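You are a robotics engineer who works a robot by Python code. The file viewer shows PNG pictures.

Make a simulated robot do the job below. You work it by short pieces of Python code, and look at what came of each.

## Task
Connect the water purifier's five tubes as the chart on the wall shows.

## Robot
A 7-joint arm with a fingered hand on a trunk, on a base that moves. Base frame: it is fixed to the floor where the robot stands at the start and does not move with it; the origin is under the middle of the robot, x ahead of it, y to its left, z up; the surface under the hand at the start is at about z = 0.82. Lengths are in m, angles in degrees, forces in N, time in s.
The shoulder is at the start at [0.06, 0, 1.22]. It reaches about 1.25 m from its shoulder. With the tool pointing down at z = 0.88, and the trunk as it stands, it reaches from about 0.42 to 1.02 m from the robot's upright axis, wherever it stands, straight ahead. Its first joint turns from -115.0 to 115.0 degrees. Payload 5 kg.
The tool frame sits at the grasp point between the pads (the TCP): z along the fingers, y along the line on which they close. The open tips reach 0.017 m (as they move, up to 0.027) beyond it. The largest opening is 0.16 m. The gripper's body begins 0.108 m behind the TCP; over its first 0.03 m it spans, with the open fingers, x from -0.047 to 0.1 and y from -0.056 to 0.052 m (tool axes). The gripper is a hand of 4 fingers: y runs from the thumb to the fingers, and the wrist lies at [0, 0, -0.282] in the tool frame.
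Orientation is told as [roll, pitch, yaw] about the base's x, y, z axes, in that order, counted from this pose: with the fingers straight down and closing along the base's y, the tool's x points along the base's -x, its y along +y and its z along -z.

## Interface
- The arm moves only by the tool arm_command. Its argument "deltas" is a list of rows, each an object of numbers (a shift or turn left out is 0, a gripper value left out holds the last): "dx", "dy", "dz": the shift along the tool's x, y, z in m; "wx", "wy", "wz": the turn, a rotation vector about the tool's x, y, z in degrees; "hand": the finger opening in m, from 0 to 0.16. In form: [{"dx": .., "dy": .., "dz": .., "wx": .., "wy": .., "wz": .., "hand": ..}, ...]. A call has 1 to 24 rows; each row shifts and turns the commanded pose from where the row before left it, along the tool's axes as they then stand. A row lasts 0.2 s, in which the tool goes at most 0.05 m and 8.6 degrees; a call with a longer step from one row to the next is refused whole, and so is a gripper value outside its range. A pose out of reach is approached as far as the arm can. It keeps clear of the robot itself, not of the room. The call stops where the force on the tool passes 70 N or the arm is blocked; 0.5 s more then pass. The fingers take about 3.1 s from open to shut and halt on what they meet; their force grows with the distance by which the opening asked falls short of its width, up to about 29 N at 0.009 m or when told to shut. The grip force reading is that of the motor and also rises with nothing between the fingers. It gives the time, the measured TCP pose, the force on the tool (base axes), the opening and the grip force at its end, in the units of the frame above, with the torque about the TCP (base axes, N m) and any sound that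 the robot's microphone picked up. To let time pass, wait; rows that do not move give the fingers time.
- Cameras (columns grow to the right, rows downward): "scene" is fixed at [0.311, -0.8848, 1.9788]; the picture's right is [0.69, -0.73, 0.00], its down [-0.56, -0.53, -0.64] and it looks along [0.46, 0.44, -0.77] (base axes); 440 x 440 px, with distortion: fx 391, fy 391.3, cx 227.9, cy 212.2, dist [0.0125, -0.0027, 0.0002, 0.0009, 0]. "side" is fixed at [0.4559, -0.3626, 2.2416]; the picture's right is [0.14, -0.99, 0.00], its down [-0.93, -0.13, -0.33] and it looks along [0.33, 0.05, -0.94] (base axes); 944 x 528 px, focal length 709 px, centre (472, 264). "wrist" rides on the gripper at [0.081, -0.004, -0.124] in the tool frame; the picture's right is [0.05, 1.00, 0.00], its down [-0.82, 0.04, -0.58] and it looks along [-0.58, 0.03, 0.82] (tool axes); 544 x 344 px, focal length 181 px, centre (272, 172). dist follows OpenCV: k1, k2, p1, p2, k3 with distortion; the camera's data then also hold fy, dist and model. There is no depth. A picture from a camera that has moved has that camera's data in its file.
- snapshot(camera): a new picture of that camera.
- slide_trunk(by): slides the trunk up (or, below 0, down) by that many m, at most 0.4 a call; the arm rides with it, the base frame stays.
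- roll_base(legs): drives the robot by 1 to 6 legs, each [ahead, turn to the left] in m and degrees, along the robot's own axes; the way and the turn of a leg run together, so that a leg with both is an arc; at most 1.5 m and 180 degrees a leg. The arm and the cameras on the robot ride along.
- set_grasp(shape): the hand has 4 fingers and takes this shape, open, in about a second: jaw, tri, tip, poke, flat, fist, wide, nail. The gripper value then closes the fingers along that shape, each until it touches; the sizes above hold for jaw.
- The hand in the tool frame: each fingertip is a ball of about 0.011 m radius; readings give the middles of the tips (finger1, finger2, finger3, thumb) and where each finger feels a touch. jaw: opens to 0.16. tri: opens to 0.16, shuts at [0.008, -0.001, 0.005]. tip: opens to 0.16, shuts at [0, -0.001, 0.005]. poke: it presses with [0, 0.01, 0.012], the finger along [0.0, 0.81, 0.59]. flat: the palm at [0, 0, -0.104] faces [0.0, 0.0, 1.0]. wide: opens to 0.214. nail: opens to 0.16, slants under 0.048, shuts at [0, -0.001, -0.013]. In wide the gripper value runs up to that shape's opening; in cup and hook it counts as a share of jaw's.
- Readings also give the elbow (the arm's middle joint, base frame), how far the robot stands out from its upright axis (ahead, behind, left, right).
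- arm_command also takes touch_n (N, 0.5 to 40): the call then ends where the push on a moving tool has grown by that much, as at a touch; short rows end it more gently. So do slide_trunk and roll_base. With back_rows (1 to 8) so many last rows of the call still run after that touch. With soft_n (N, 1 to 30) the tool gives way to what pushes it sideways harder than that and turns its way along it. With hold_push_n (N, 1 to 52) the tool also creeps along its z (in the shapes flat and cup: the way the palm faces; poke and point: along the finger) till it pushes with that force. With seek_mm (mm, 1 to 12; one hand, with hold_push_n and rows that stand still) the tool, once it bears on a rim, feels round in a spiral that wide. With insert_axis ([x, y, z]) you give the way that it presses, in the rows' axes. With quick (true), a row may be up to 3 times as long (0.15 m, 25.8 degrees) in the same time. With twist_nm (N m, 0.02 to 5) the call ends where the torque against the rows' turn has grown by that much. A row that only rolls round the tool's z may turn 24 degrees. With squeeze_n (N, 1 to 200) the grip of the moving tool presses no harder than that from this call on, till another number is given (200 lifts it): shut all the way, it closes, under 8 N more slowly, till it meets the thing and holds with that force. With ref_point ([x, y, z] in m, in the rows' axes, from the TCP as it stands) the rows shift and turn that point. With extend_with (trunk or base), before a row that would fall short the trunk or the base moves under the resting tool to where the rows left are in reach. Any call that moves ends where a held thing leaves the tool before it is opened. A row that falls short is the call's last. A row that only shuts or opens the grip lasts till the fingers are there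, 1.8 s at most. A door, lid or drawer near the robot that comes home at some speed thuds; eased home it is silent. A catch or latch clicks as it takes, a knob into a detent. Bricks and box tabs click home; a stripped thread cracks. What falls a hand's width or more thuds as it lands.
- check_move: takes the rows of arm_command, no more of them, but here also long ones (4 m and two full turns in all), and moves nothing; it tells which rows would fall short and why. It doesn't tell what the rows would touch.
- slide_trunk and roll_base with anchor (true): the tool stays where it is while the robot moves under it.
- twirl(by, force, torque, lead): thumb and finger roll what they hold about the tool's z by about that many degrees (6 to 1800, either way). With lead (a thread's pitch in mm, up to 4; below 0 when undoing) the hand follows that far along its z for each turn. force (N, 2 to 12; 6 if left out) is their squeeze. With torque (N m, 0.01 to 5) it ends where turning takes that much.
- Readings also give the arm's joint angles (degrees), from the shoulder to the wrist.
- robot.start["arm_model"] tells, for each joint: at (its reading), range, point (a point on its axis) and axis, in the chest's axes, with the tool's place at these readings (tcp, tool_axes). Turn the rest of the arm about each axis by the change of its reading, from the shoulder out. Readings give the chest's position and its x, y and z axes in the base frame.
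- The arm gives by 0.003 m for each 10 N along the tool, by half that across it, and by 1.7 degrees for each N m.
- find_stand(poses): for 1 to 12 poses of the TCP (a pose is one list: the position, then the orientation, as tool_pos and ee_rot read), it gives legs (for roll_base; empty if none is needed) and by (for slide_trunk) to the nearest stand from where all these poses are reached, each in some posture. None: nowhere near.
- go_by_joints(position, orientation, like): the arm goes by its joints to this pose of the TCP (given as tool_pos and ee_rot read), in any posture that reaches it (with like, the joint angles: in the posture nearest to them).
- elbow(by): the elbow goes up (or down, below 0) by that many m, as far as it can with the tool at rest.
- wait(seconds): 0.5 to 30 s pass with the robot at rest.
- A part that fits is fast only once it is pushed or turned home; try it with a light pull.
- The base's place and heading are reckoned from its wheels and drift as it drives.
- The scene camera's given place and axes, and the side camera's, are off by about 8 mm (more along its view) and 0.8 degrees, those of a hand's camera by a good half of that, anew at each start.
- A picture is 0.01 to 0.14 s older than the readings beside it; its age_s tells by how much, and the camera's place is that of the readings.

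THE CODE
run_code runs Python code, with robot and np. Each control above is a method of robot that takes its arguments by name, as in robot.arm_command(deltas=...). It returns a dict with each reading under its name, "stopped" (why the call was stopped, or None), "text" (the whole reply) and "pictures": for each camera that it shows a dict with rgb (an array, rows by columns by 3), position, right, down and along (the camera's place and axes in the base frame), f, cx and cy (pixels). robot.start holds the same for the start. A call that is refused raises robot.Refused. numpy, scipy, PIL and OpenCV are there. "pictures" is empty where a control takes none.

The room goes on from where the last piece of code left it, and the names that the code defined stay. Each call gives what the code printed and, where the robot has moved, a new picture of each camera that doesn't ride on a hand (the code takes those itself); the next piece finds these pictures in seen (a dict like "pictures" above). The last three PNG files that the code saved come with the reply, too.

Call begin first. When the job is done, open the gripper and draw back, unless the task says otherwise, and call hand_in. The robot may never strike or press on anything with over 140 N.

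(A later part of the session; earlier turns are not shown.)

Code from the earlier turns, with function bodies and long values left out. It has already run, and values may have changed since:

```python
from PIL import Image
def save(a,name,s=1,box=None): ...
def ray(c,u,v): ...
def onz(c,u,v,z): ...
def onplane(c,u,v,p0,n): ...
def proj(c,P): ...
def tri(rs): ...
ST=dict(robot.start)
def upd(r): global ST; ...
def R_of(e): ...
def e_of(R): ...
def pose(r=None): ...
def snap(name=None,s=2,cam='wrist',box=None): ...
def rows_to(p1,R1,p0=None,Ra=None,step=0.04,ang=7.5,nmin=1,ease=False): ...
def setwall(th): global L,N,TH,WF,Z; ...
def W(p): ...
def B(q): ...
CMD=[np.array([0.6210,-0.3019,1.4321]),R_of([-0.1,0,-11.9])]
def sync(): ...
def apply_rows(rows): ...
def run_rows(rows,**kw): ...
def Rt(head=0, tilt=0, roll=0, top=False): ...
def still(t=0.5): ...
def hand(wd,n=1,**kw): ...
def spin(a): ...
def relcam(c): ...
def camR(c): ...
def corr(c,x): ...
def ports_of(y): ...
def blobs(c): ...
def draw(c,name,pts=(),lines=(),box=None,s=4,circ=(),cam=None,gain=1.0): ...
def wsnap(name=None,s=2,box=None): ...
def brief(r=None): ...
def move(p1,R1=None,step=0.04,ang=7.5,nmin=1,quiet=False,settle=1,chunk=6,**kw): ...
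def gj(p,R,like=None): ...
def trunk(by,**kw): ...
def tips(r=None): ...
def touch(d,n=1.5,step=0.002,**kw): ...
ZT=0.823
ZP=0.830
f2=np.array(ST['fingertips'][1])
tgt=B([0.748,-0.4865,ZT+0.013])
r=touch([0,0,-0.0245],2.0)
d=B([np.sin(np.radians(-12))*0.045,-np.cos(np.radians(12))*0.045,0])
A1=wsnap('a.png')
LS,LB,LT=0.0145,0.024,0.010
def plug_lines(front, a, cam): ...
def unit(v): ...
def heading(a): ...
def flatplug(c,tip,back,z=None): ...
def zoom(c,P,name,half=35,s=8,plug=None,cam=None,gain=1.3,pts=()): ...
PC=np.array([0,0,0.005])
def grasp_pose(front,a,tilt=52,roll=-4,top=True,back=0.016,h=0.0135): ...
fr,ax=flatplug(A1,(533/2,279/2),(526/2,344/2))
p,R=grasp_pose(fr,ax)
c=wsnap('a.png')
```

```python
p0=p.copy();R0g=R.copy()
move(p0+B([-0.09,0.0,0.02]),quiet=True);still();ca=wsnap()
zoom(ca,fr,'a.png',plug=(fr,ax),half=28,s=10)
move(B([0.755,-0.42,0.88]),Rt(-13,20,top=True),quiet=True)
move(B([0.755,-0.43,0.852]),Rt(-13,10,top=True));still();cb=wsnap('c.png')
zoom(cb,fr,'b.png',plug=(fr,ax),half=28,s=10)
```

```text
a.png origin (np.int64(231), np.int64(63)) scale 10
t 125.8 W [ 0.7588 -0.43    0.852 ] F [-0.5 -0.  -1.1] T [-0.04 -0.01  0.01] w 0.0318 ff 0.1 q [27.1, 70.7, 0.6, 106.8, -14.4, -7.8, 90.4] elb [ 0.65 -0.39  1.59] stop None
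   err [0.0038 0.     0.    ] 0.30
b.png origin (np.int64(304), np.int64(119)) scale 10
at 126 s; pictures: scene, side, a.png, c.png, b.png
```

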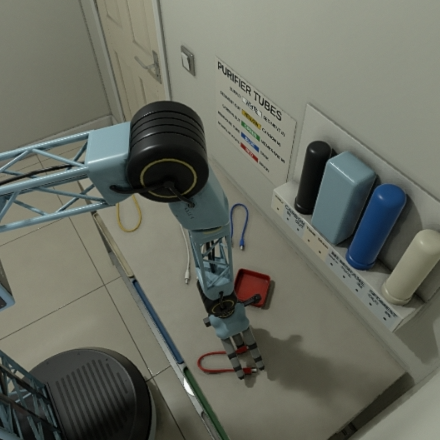

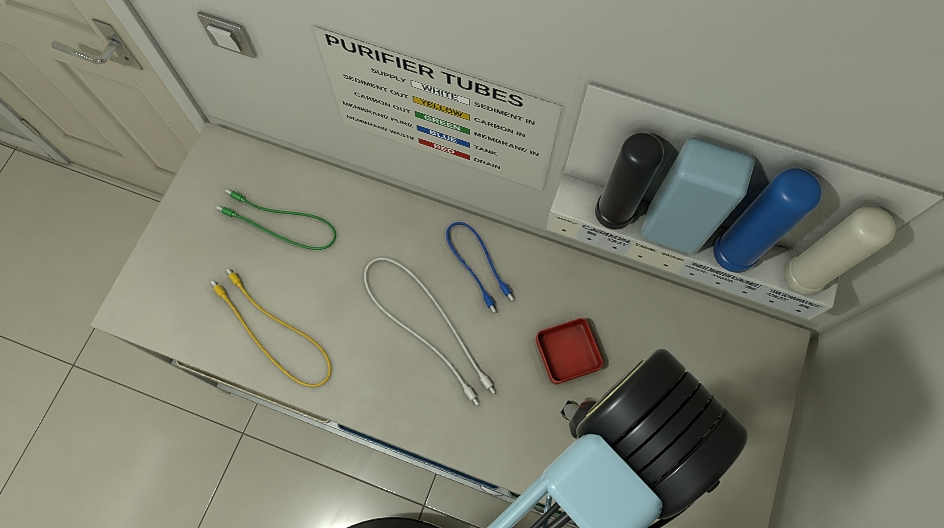

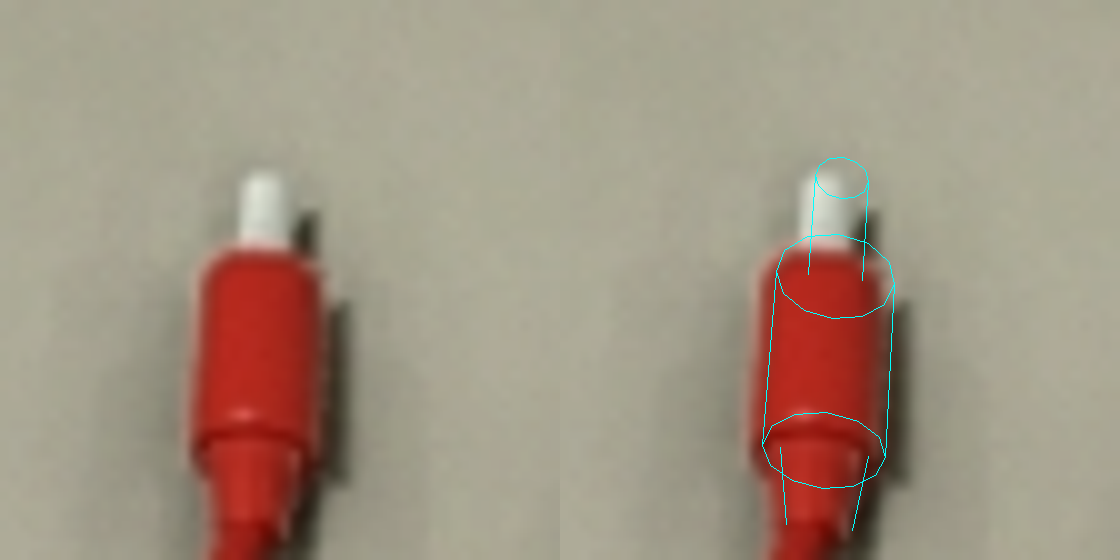

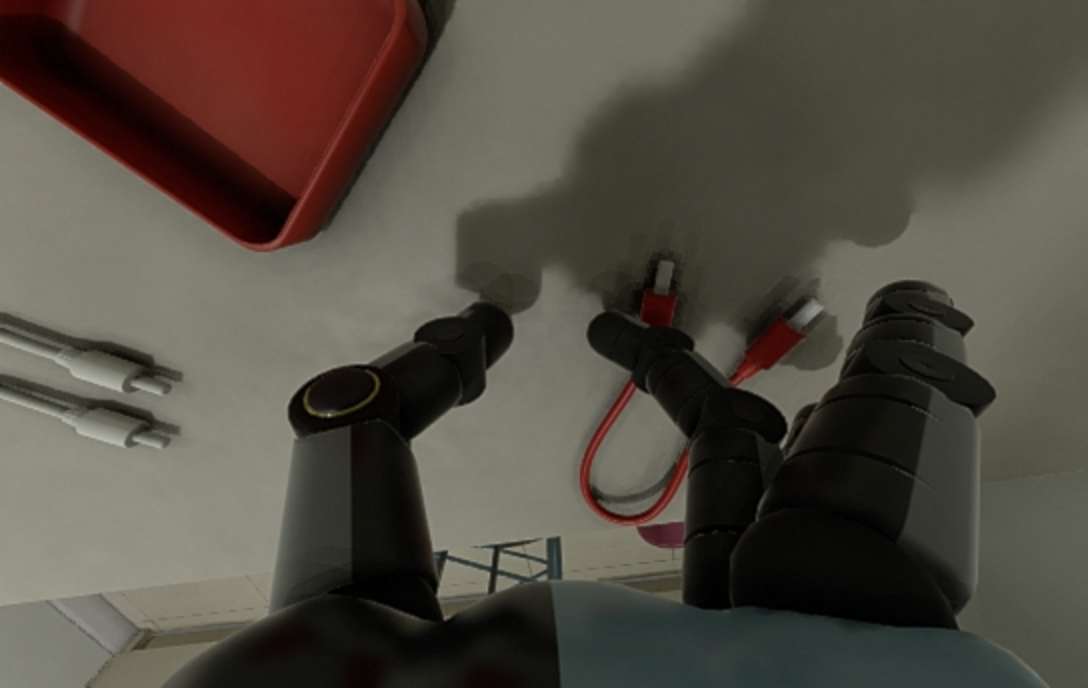

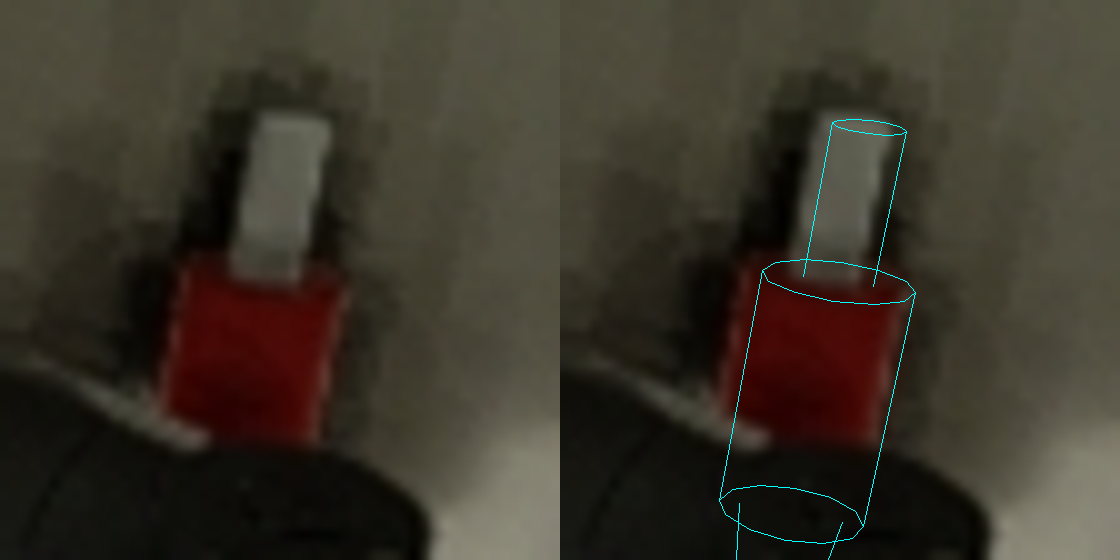

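```python
fr=fr+B([0,0.0015,0])
p,R=grasp_pose(fr,ax)
move(B([0.75,-0.45,0.89]),Rt(-13,25,top=True),quiet=True)
move(p+[0,0,0.03],R,quiet=True)
move(p+[0,0,0.012],R);still();brief()
r=touch([0,0,-0.016],1.0,step=0.001);brief();print(tips(),r.get('touch'))
c=wsnap();zoom(c,fr,'a.png',plug=(fr,ax))
```

```text
t 129.4 W [ 0.7439 -0.4774  0.8504] F [-0.6 -1.   0.3] T [-0.01 -0.    0.01] w 0.0318 ff 0.1 q [34.3, 83.9, -2.9, 114.7, -16.9, -70.8, 81.8] elb [ 0.63 -0.46  1.47] stop None
   err [ 0.0007  0.0005 -0.0012] 0.37
t 129.9 W [ 0.7443 -0.4774  0.8503] F [-0.5  0.5 -0.9] T [-0.01 -0.    0.  ] w 0.0318 ff 0.0 q [34.3, 83.9, -2.9, 114.7, -16.9, -70.7, 81.8] elb [ 0.63 -0.46  1.47] stop None
t 133.1 W [ 0.7448 -0.478   0.8387] F [0.2 0.5 1.8] T [ 0.01 -0.04 -0.03] w 0.0319 ff 0.1 q [33.8, 85.3, -3.1, 113.3, -16.6, -70.8, 82.2] elb [ 0.63 -0.45  1.46] stop stopped in row 14: the force on the tool changed by as much as was asked; the commanded pose now lies on the row's line, as far along as the tool got
[[ 0.7221 -0.599   0.8795]
 [ 0.7437 -0.5047  0.8361]
 [ 0.686  -0.5938  0.8329]
 [ 0.7551 -0.451   0.834 ]] [None, None, None, [-0.0076, -0.032, 0.019]]
a.png origin (np.int64(240), np.int64(118)) scale 8
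at 133 s; pictures: scene, side, a.png
```

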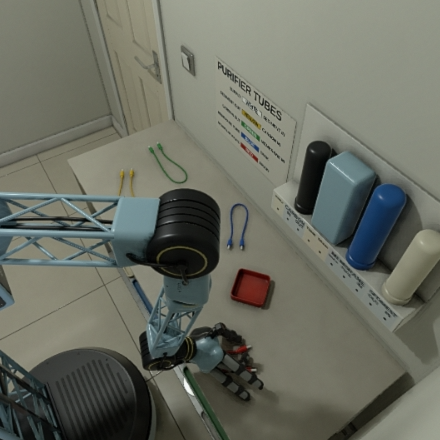

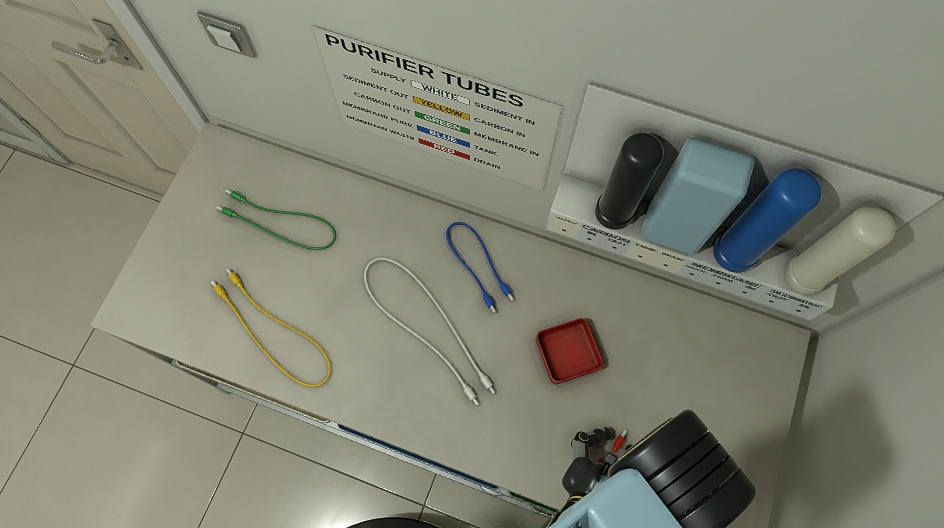

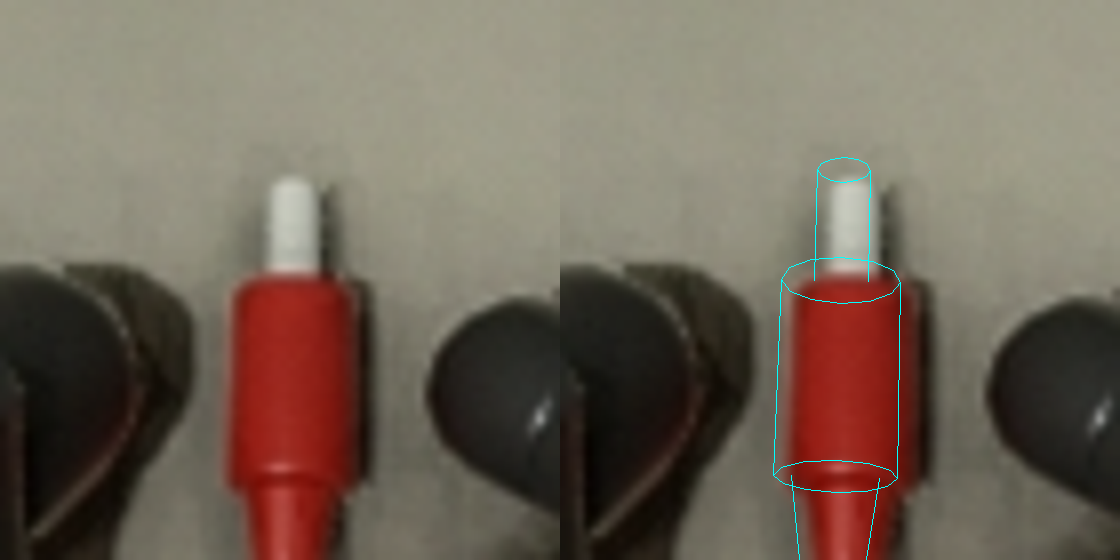

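```python
move(CMD[0]-ax*0.0025+B([0,-0.0008,0.0006]),nmin=2,quiet=True)
r=run_rows([{'hand':0.02},{'hand':0.0},{},{}],squeeze_n=12);brief();print(r['fingertips'],r.get('touch'))
G0=wsnap();zoom(G0,fr,'a.png',plug=(fr,ax))
move(CMD[0]+[0,0,0.05],step=0.008);still();print(ST['fingertips'],ST.get('touch'))
G1=wsnap('c.png');zoom(G1,fr+[0,0,0.05],'b.png',plug=(fr+[0,0,0.05],ax))
```

```text
t 136.8 W [ 0.7418 -0.4775  0.8415] F [-0.1 -1.2  6.2] T [-0.32  0.15 -0.02] w 0.0035 ff 12.0 q [33.6, 85.1, -3.2, 113.8, -16.1, -71.3, 81.7] elb [ 0.63 -0.45  1.47] stop None
[[0.0298, 0.1004, 0.0024], [0.0005, 0.0083, 0.0048], [-0.0299, 0.1084, -0.0027], [0.0005, -0.0127, 0.0032]] [None, [-0.0059, 0.0028, 0.0098], [-0.0365, 0.1082, 0.0022], [-0.0055, -0.0059, 0.0071]]
a.png origin (np.int64(239), np.int64(117)) scale 8
STOPPED: stopped in row 4: the held thing left the tool; the commanded pose is now the measured one
t 137.9 W [ 0.7422 -0.4773  0.8562] F [0.  0.3 0.1] T [-0.02  0.02 -0.01] w 0.0002 ff 12.3 q [34.0, 83.5, -3.0, 115.3, -16.8, -71.1, 81.9] elb [ 0.63 -0.45  1.48] stop stopped in row 4: the held thing left the tool; the commanded pose is now the measured one
   err [-0.0002  0.0009 -0.0331] 0.14
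[[0.0301, 0.1002, 0.0036], [0.0002, 0.0063, 0.0053], [-0.03, 0.095, 0.0053], [-0.0004, -0.0101, 0.0024]] None
b.png origin (np.int64(248), np.int64(99)) scale 8
at 138 s; pictures: scene, side, a.png, c.png, b.png
```

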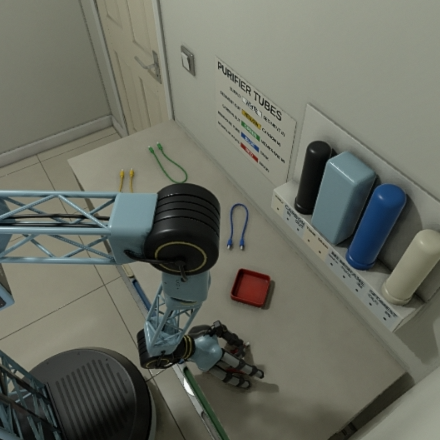

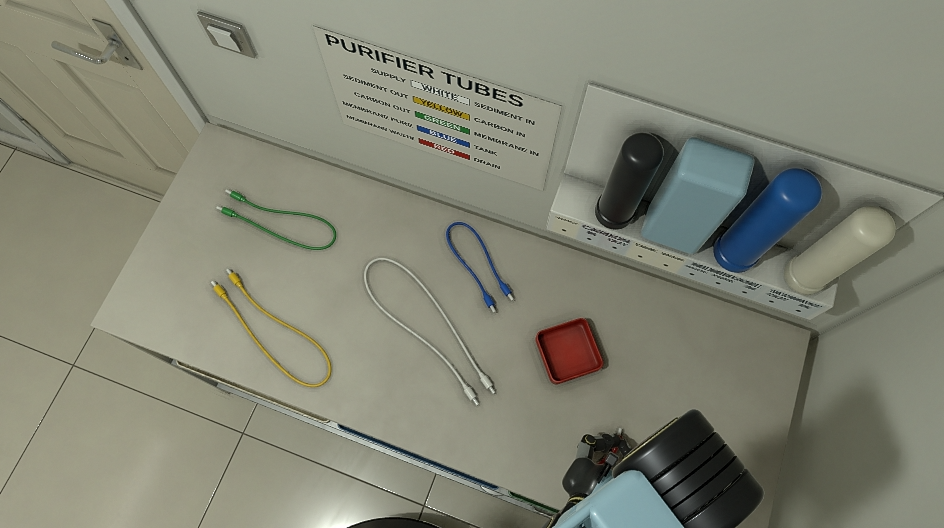

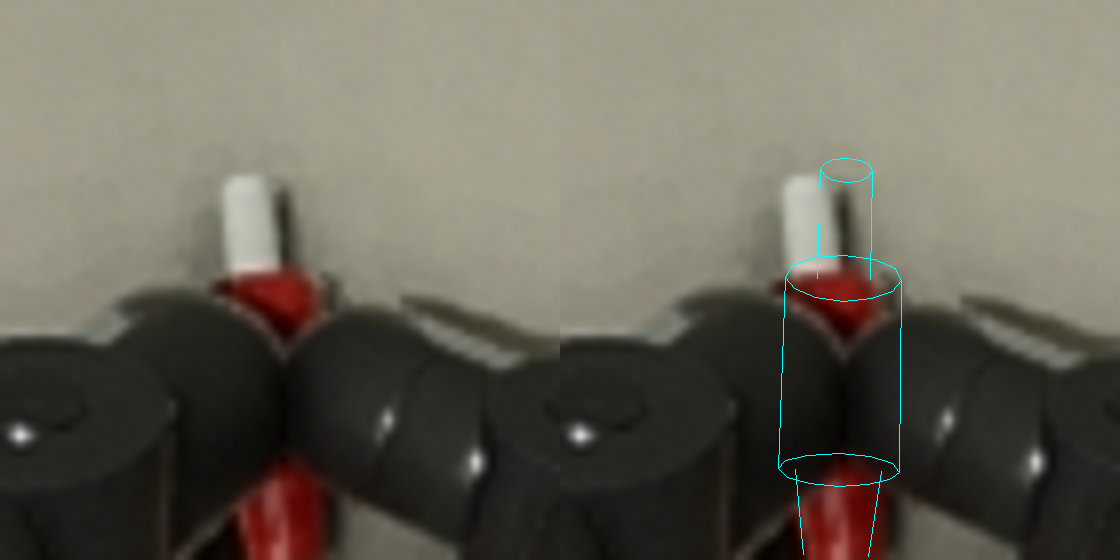

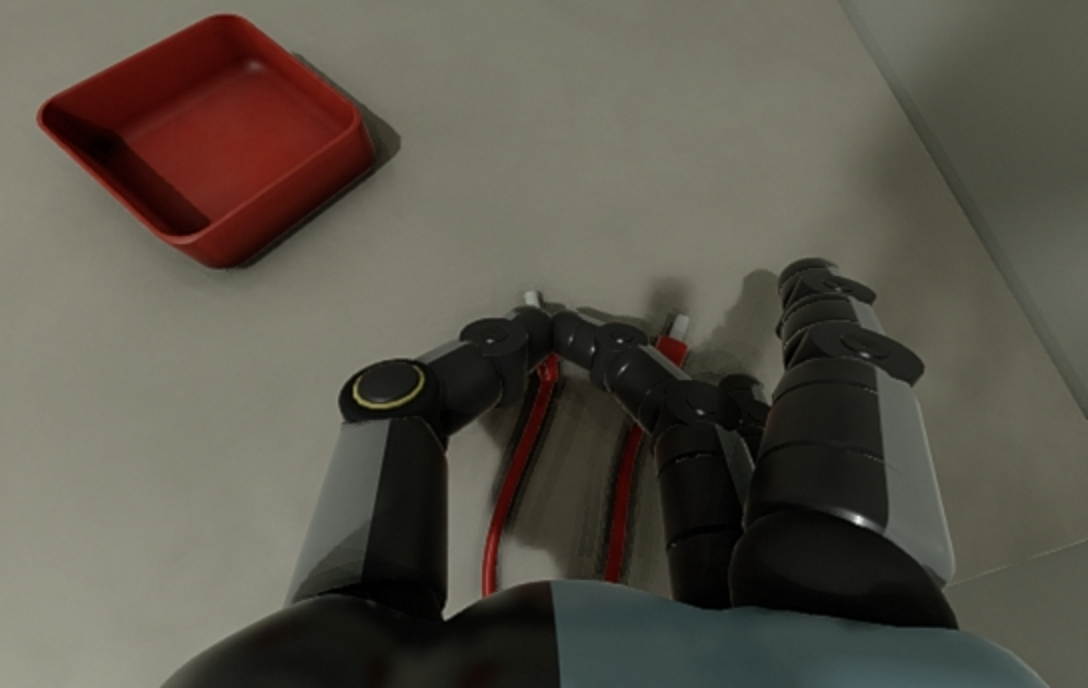

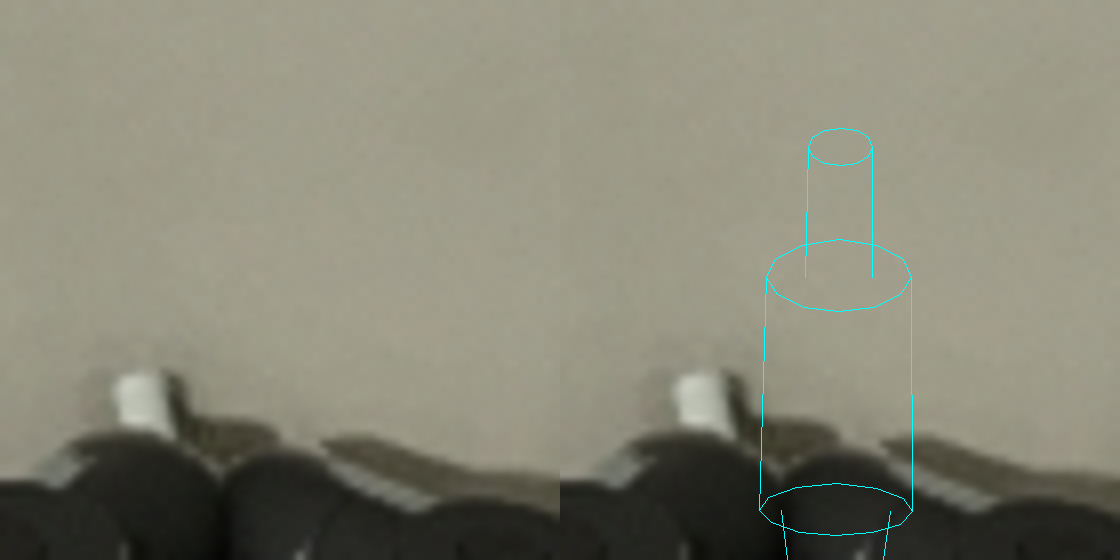

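```python
move(CMD[0]+[0,0,0.05],quiet=True)
def ftp(): print('   w',ST['gripper_width'],'ff',ST['finger_force'],np.array(ST['fingertips']).tolist(),ST.get('touch'))
ftp()
for wd,sq in ((0.03,12),(0.01,12),(0.004,12),(0.0,3),(0.0,6),(0.0,12),(0.0,200),(0.03,200),(0.001,200)):
    run_rows([{'hand':wd}]+[{}]*5,squeeze_n=sq);print(wd,sq);ftp()
run_rows([{'hand':0.03}]+[{}]*5);ftp()
```

```text
w 0.0002 ff 12.1 [[0.0301, 0.1002, 0.0036], [0.0002, 0.0063, 0.0053], [-0.03, 0.095, 0.0053], [-0.0004, -0.0101, 0.0024]] None
0.03 12
   w 0.0292 ff 0.0 [[0.0297, 0.1251, -0.015], [0.0003, 0.0251, 0.0065], [-0.0295, 0.1241, -0.0137], [-0.0007, -0.0273, 0.0042]] None
0.01 12
   w 0.0084 ff 0.0 [[0.0298, 0.1212, -0.0105], [0.0001, 0.0166, 0.006], [-0.0299, 0.1252, -0.0145], [-0.0002, -0.0168, 0.0043]] None
0.004 12
   w 0.0043 ff 0.0 [[0.0297, 0.1254, -0.015], [0.0, 0.0122, 0.0062], [-0.0299, 0.1252, -0.0145], [-0.0004, -0.0136, 0.0043]] None
0.0 3
   w 0.0 ff 3.3 [[0.0304, 0.1112, -0.0042], [0.0001, 0.0088, 0.0061], [-0.0305, 0.1105, -0.004], [-0.0005, -0.0108, 0.004]] None
0.0 6
   w 0.0 ff 5.4 [[0.0303, 0.0947, 0.0041], [0.0001, 0.008, 0.0058], [-0.0295, 0.0943, 0.0041], [-0.0002, -0.0102, 0.0038]] None
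0.0 12
   w 0.0 ff 12.3 [[0.0303, 0.0947, 0.0041], [0.0001, 0.008, 0.0058], [-0.0308, 0.0952, 0.0049], [-0.0002, -0.0102, 0.0038]] None
0.0 200
   w 0.0 ff 29.1 [[0.0303, 0.0947, 0.0041], [0.0007, 0.0072, 0.0063], [-0.03, 0.0952, 0.0035], [0.0001, -0.0086, 0.0027]] None
0.03 200
   w 0.0297 ff 0.1 [[0.0301, 0.124, -0.0145], [0.0003, 0.0248, 0.0064], [-0.0297, 0.1247, -0.0147], [-0.0006, -0.0277, 0.0042]] None
0.001 200
   w 0.0 ff 28.7 [[0.0298, 0.107, -0.0007], [0.0002, 0.0068, 0.0061], [-0.0284, 0.1011, 0.0017], [0.0009, -0.0101, 0.0026]] None
   w 0.0304 ff 0.0 [[0.0299, 0.1229, -0.0119], [0.0006, 0.0245, 0.0058], [-0.0307, 0.1246, -0.0137], [-0.0006, -0.028, 0.0044]] None
at 158 s; pictures: scene, side
```

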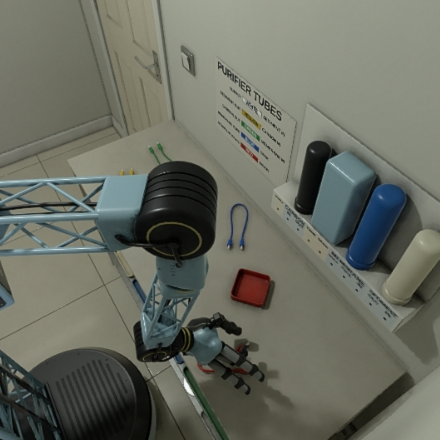

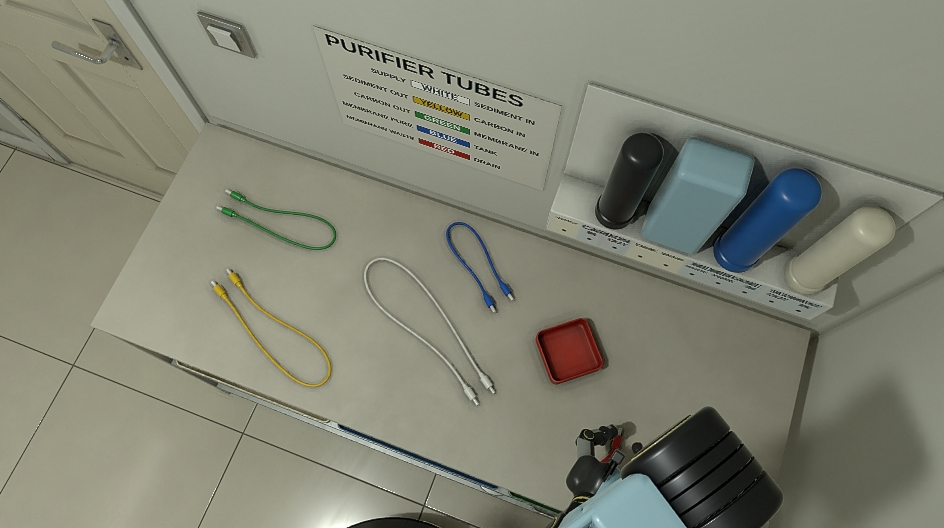

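```python
ZT=0.820;ZP=0.8255
move(B([0.75,-0.48,0.92]),Rt(-10,10,top=True))
upd(robot.set_grasp(shape='nail'))
ims=[]
for wd,sq in ((0.06,12),(0.045,12),(0.03,12),(0.022,12),(0.014,12),(0.0,12),(0.0,200)):
    run_rows([{'hand':wd}]+[{}]*5,squeeze_n=sq);print(wd,sq);ftp()
    if wd in(0.045,0.022,0.014) or sq==200: ims.append(np.clip(wsnap()['rgb'][140:215,190:360]*2.0,0,255))
save(np.vstack([np.hstack(ims[:2]),np.hstack(ims[2:])]),'a.png',4)
run_rows([{'hand':0.06}]+[{}]*2);A1=wsnap('b.png')
```

```text
t 159.5 W [ 0.7494 -0.4794  0.9195] F [-0.   0.5  0. ] T [-0.01  0.01 -0.01] w 0.0304 ff 0.1 q [34.7, 63.7, 3.5, 109.0, -24.2, -2.1, 90.7] elb [ 0.6  -0.44  1.65] stop None
   err [-0.0006  0.0006 -0.0005] 0.14
0.06 12
   w 0.0596 ff 0.0 [[0.0297, 0.1164, -0.0072], [0.0004, 0.0401, -0.0026], [-0.0302, 0.1251, -0.0152], [-0.0005, -0.0416, -0.005]] None
0.045 12
   w 0.0471 ff 0.0 [[0.0295, 0.1199, -0.0105], [0.0, 0.0324, -0.0127], [-0.0302, 0.1251, -0.0152], [-0.0003, -0.0361, -0.0136]] None
0.03 12
   w 0.0303 ff 0.0 [[0.03, 0.1218, -0.0139], [-0.0002, 0.026, -0.0122], [-0.0302, 0.1251, -0.0152], [0.0006, -0.0281, -0.0141]] None
0.022 12
   w 0.022 ff 0.0 [[0.03, 0.124, -0.0161], [-0.0004, 0.0211, -0.0118], [-0.0297, 0.1222, -0.0123], [0.0001, -0.0243, -0.0137]] None
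0.014 12
   w 0.0141 ff 0.1 [[0.03, 0.1247, -0.0151], [0.0, 0.0161, -0.012], [-0.0297, 0.1222, -0.0123], [0.0, -0.0197, -0.0141]] None
0.0 12
   w 0.0001 ff 11.7 [[0.0303, 0.098, 0.0029], [0.0004, 0.0072, -0.0121], [-0.0305, 0.1003, 0.0022], [-0.0004, -0.011, -0.0148]] None
0.0 200
   w 0.0001 ff 28.8 [[0.0306, 0.094, 0.0041], [-0.0003, 0.0057, -0.013], [-0.0297, 0.0943, 0.0046], [0.0002, -0.0092, -0.0149]] None
at 178 s; pictures: scene, side, a.png, b.png
```

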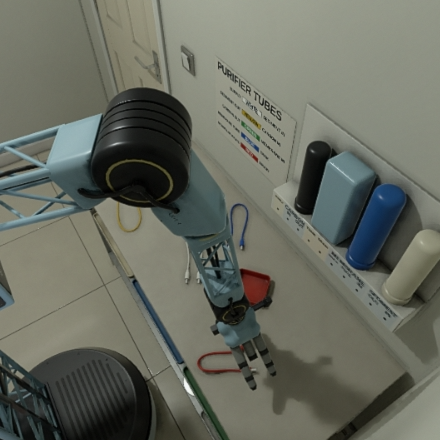

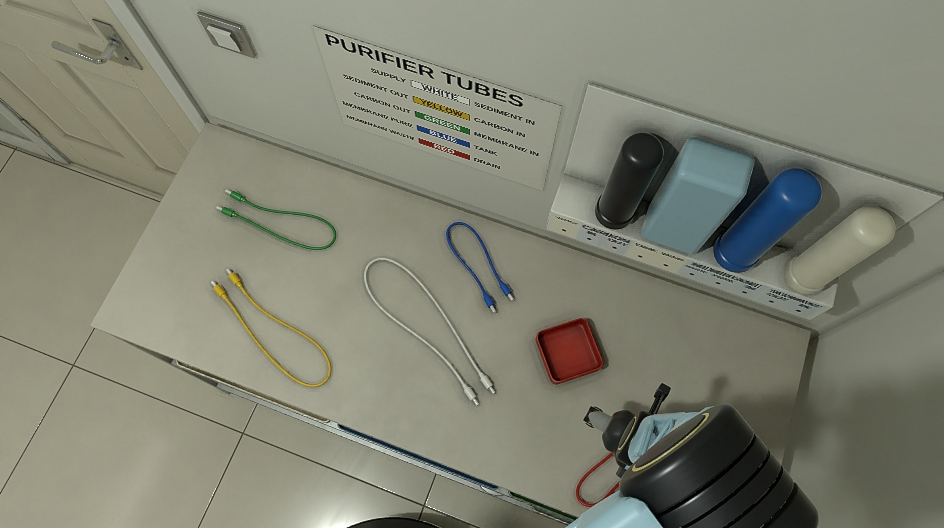

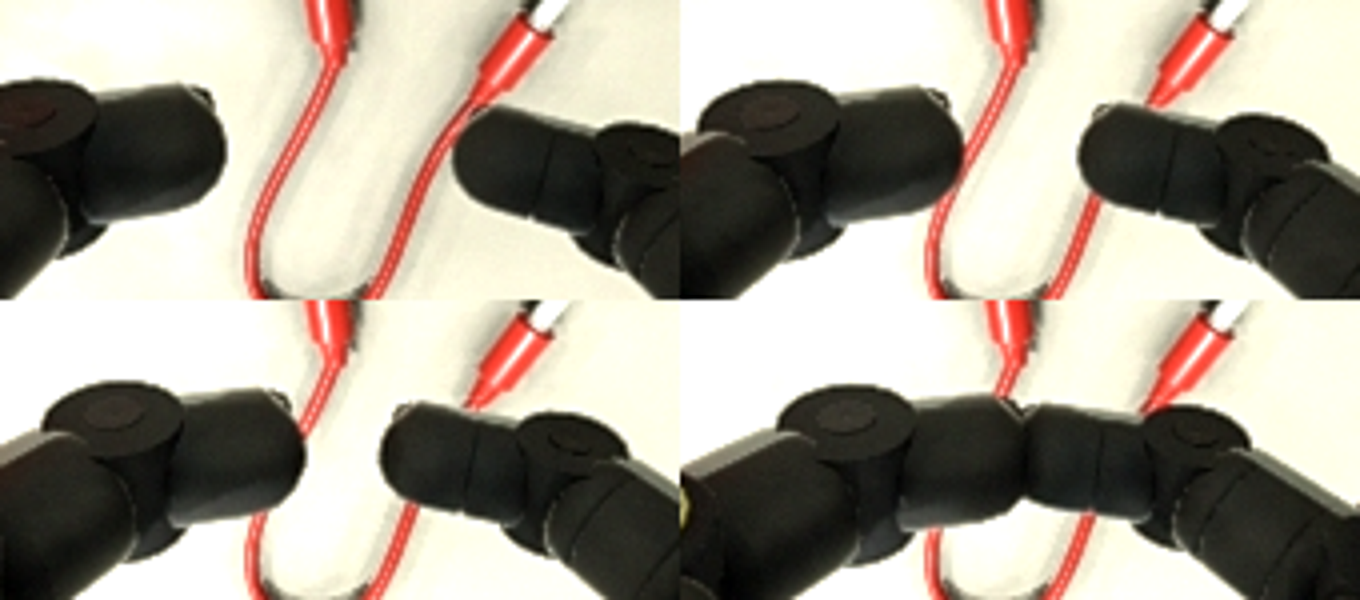

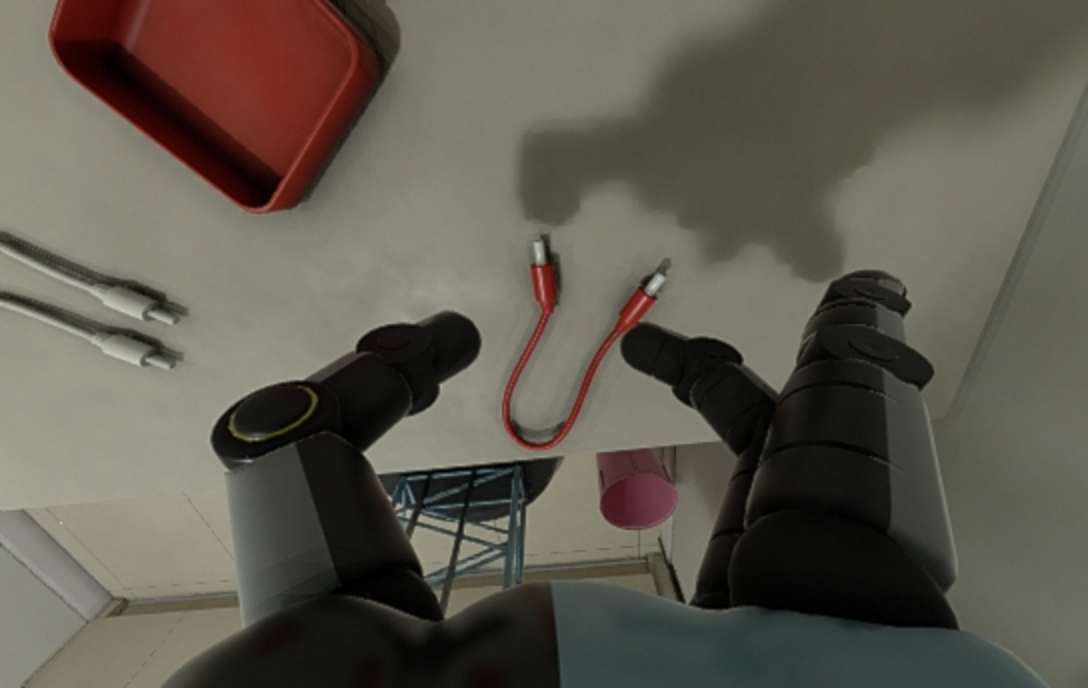

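```python
fr,ax=flatplug(A1,(538/2,239/2),(545/2,294/2),z=0.827)
hand(0.026)
R=Rt(heading(ax),0,top=True);g=fr-ax*0.012
move([g[0],g[1],ZT+0.02],R);still();print(tips())
c=wsnap('a.png');Zf=zoom(c,fr,'b.png',plug=(fr,ax))
```

```text
len 0.0363 front [ 0.7655 -0.4772  0.827 ] head 0.0
t 180.6 W [ 0.7525 -0.4758  0.8389] F [-0.1 -0.8 -1. ] T [-0.02  0.01 -0.01] w 0.0258 ff 0.0 q [34.1, 73.5, 5.5, 96.4, -27.3, 11.4, 84.2] elb [ 0.62 -0.44  1.57] stop None
   err [-0.001   0.0014 -0.0011] 0.15
[[ 0.7815 -0.5956  0.848 ]
 [ 0.7521 -0.4991  0.8512]
 [ 0.7222 -0.6011  0.8535]
 [ 0.7531 -0.4502  0.8519]]
b.png origin (np.int64(243), np.int64(116)) scale 8
at 181 s; pictures: scene, side, a.png, b.png
```

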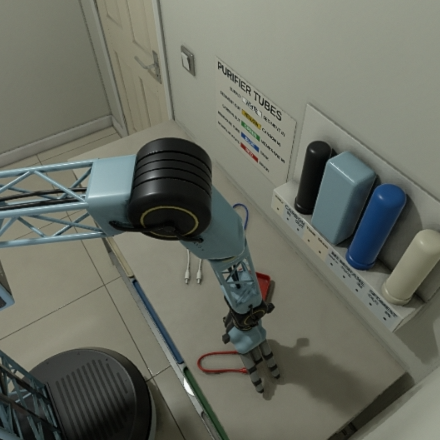

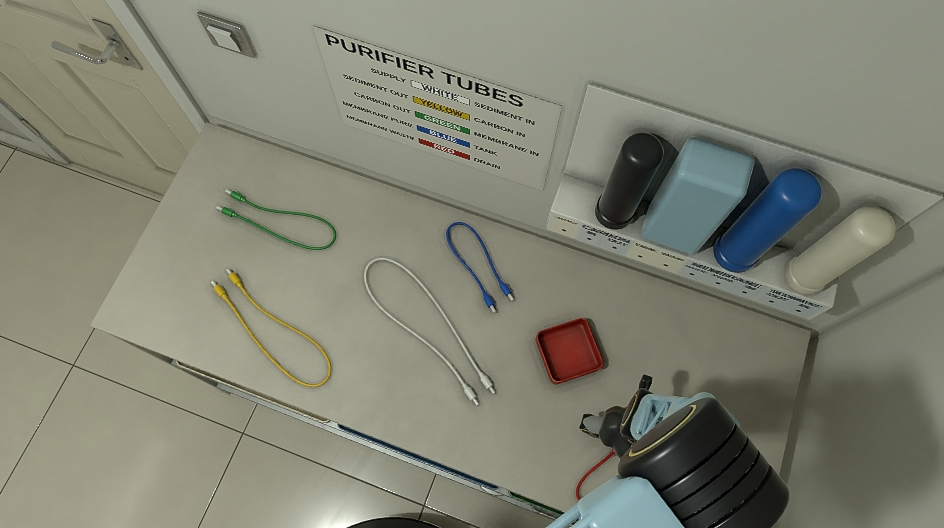

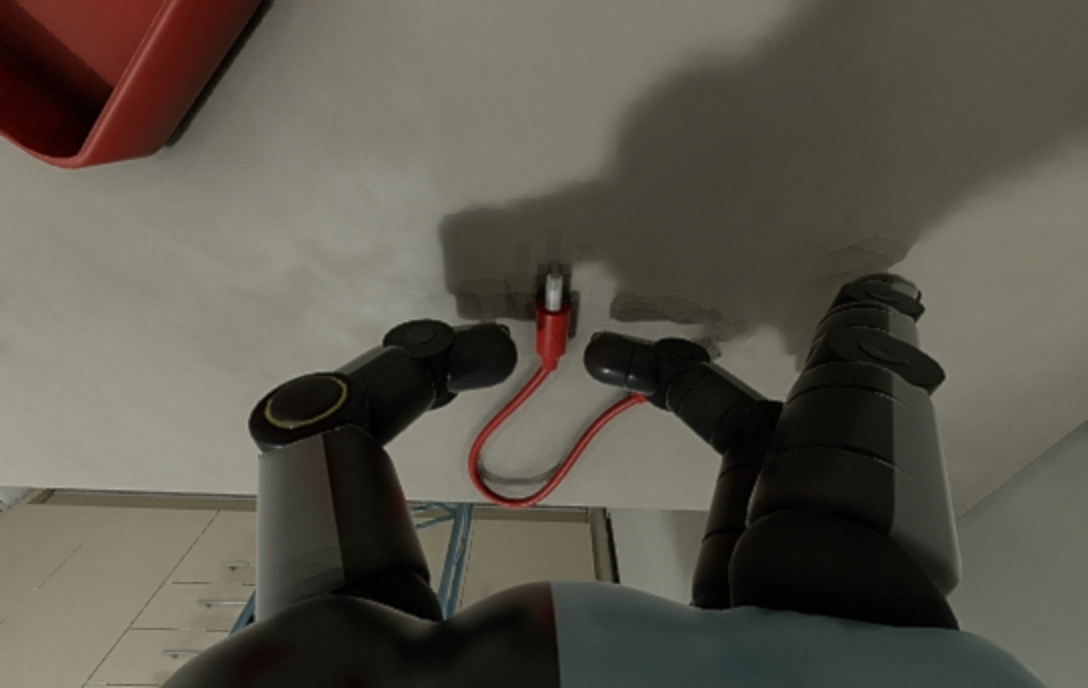

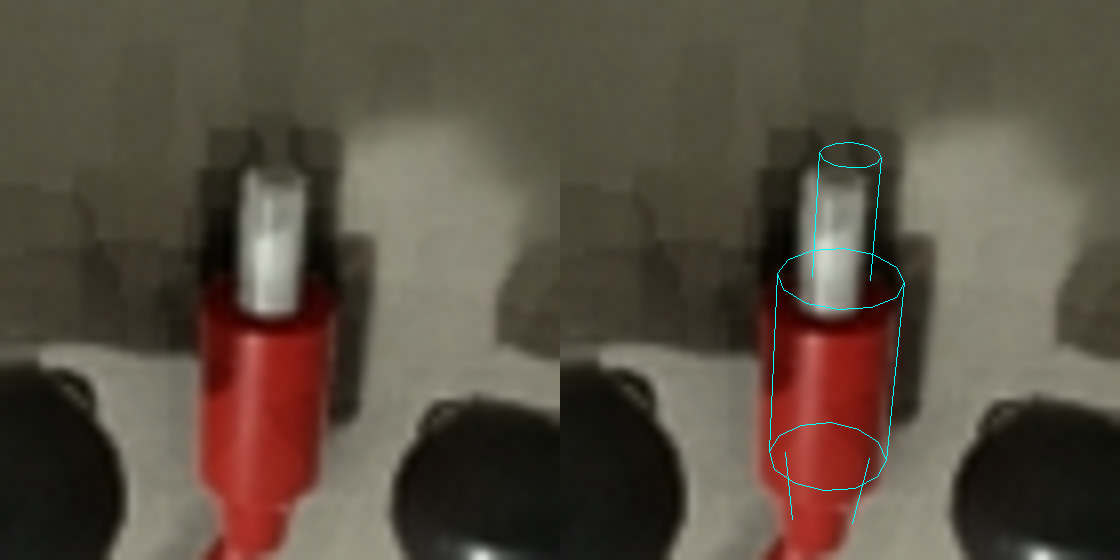

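```python
fr,ax=flatplug(c,Zf(272,175),Zf(260,485),z=0.829)
g=fr-ax*0.012;R=Rt(heading(ax),0,top=True)
move([g[0],g[1],ZT+0.014],R,quiet=True)
r=touch([0,0,-0.02],2.0,step=0.001);brief();ftp();print(tips())
c=wsnap();zoom(c,fr,'a.png',plug=(fr,ax))
r=run_rows([{'hand':0.0},{}],squeeze_n=5,hold_push_n=3);brief();ftp()
G0=wsnap();zoom(G0,fr,'b.png',plug=(fr,ax))
r=run_rows([{'dz':-0.008}]*5+[{}]*2);brief();ftp()
G1=wsnap('c.png')
```

```text
len 0.0400 front [ 0.7634 -0.4757  0.829 ] head 1.6
t 185.8 W [ 0.7515 -0.4735  0.8195] F [0.2 0.  0.6] T [-0.01  0.03  0.03] w 0.0259 ff 0.0 q [33.6, 75.5, 5.0, 95.0, -27.6, 10.8, 83.2] elb [ 0.63 -0.44  1.55] stop stopped in row 16: the force on the tool changed by as much as was asked; the commanded pose now lies on the row's line, as far along as the tool got
   w 0.0259 ff 0.0 [[0.0299, 0.1214, -0.0122], [-0.0003, 0.0232, -0.0122], [-0.03, 0.1252, -0.0147], [0.0003, -0.0267, -0.0143]] [None, None, None, [0.0002, -0.0256, -0.0005]]
[[ 0.7844 -0.5941  0.8319]
 [ 0.7518 -0.4966  0.8317]
 [ 0.7246 -0.5993  0.8345]
 [ 0.7512 -0.4467  0.8338]]
a.png origin (np.int64(242), np.int64(130)) scale 8
t 187.9 W [ 0.7511 -0.4775  0.8199] F [ 0.9 -4.   5.3] T [-0.66 -0.02 -0.03] w 0.0092 ff 5.1 q [32.2, 75.3, 3.6, 95.3, -27.4, 9.9, 84.1] elb [ 0.64 -0.43  1.55] stop None
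   w 0.0092 ff 5.1 [[0.0302, 0.1135, -0.0063], [-0.0002, 0.0141, -0.0124], [-0.0307, 0.1127, -0.0052], [-0.0001, -0.0186, -0.0142]] [[0.0308, 0.114, 0.0025], [0.0001, 0.0052, -0.0113], [-0.0298, 0.113, 0.0031], [0.0002, -0.0085, -0.0115]]
b.png origin (np.int64(240), np.int64(130)) scale 8
t 189.5 W [ 0.7515 -0.4748  0.8575] F [0.1 0.1 0.6] T [ 0.01 -0.02 -0.01] w 0.0092 ff 5.3 q [33.5, 71.3, 5.1, 98.2, -26.7, 11.7, 82.7] elb [ 0.62 -0.44  1.58] stop None
   w 0.0092 ff 5.3 [[0.0292, 0.1009, 0.0022], [-0.0002, 0.0141, -0.0124], [-0.0301, 0.1012, 0.0008], [-0.0001, -0.0186, -0.0142]] [None, [-0.0005, 0.0053, -0.011], None, [0.0001, -0.0085, -0.0107]]
at 190 s; pictures: scene, side, a.png, b.png, c.png
```

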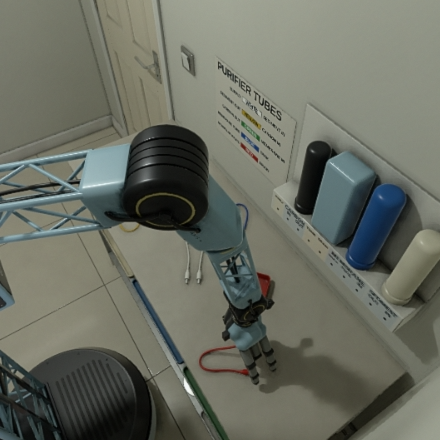

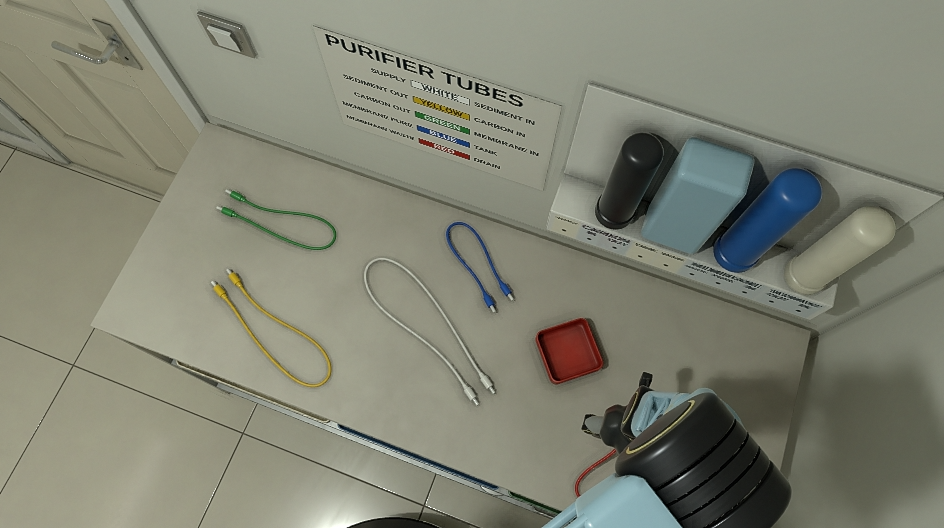

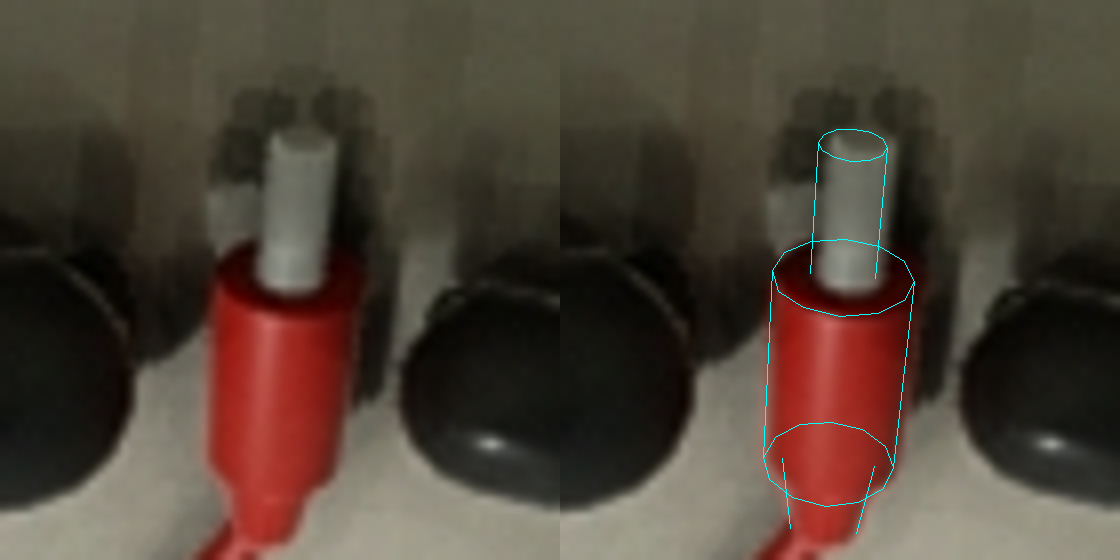

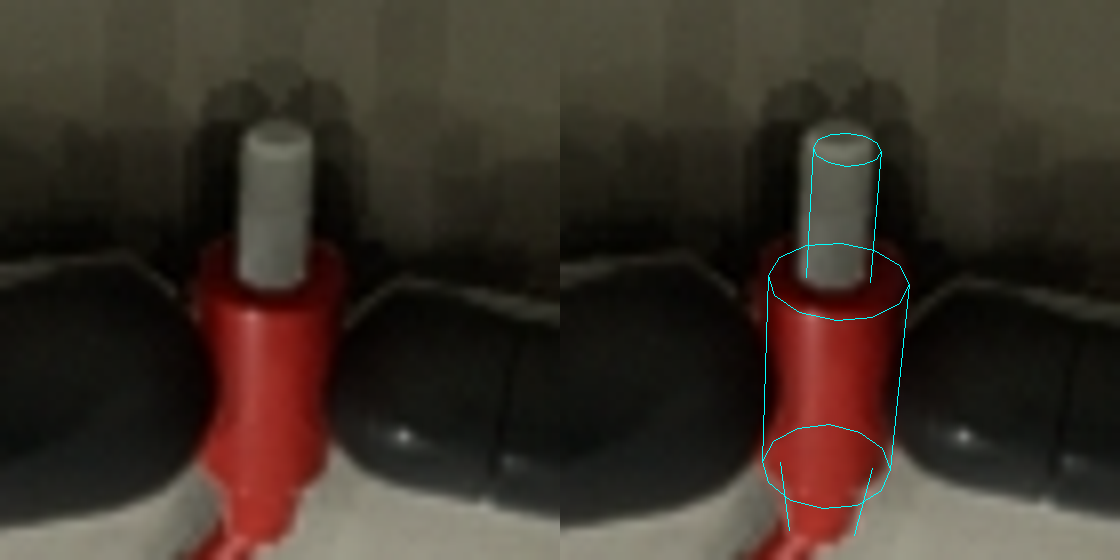

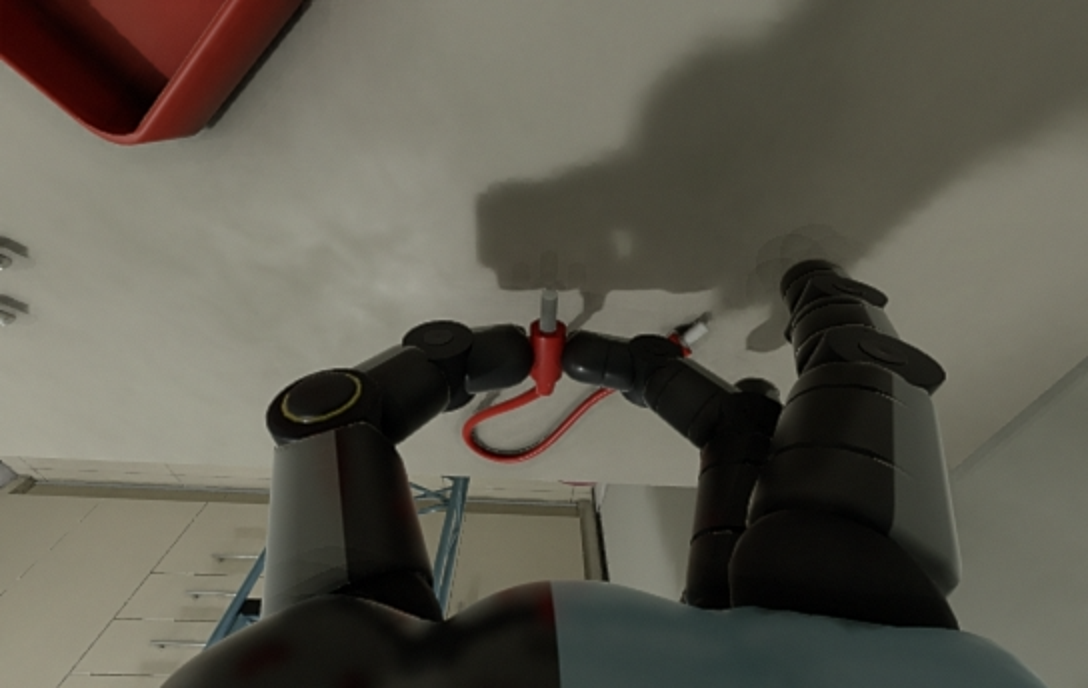

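```python
def rel(d,R=None,**kw): return move(CMD[0]+B(d),R,**kw)
rel([0,0,0.07],step=0.012);still();ftp();wsnap('a.png');
snap('b.png',4,'scene',(170,250,330,400))
rel([0.02,-0.02,0.11],step=0.012);still();ftp();wsnap('c.png');
```

```text
t 191.4 W [ 0.7512 -0.4764  0.9288] F [ 0.4  0.3 -0.8] T [-0.    0.02 -0.04] w 0.0091 ff 4.6 q [34.6, 63.7, 6.3, 103.3, -25.2, 14.5, 81.1] elb [ 0.6  -0.43  1.65] stop None
   err [ 0.0001  0.0003 -0.0011] 0.83
   w 0.0091 ff 4.8 [[0.0292, 0.1009, 0.0022], [-0.0002, 0.0141, -0.0124], [-0.0301, 0.1012, 0.0008], [-0.0001, -0.0186, -0.0142]] [None, [0.0, 0.0052, -0.0106], None, [-0.0003, -0.0093, -0.0105]]
t 194.3 W [ 0.7713 -0.4981  1.038 ] F [ 0.4  0.1 -0.7] T [ 0.02 -0.02  0.02] w 0.0091 ff 4.8 q [39.6, 54.0, 12.0, 104.2, -25.2, 24.4, 79.2] elb [ 0.55 -0.44  1.72] stop None
   err [ 0.0002 -0.0015 -0.0019] 0.83
   w 0.0091 ff 5.1 [[0.0292, 0.1009, 0.0022], [-0.0002, 0.0141, -0.0124], [-0.0301, 0.1012, 0.0008], [-0.0001, -0.0186, -0.0142]] [None, [0.0001, 0.005, -0.0096], None, [0.0, -0.0086, -0.0102]]
at 196 s; pictures: scene, side, a.png, b.png, c.png
```

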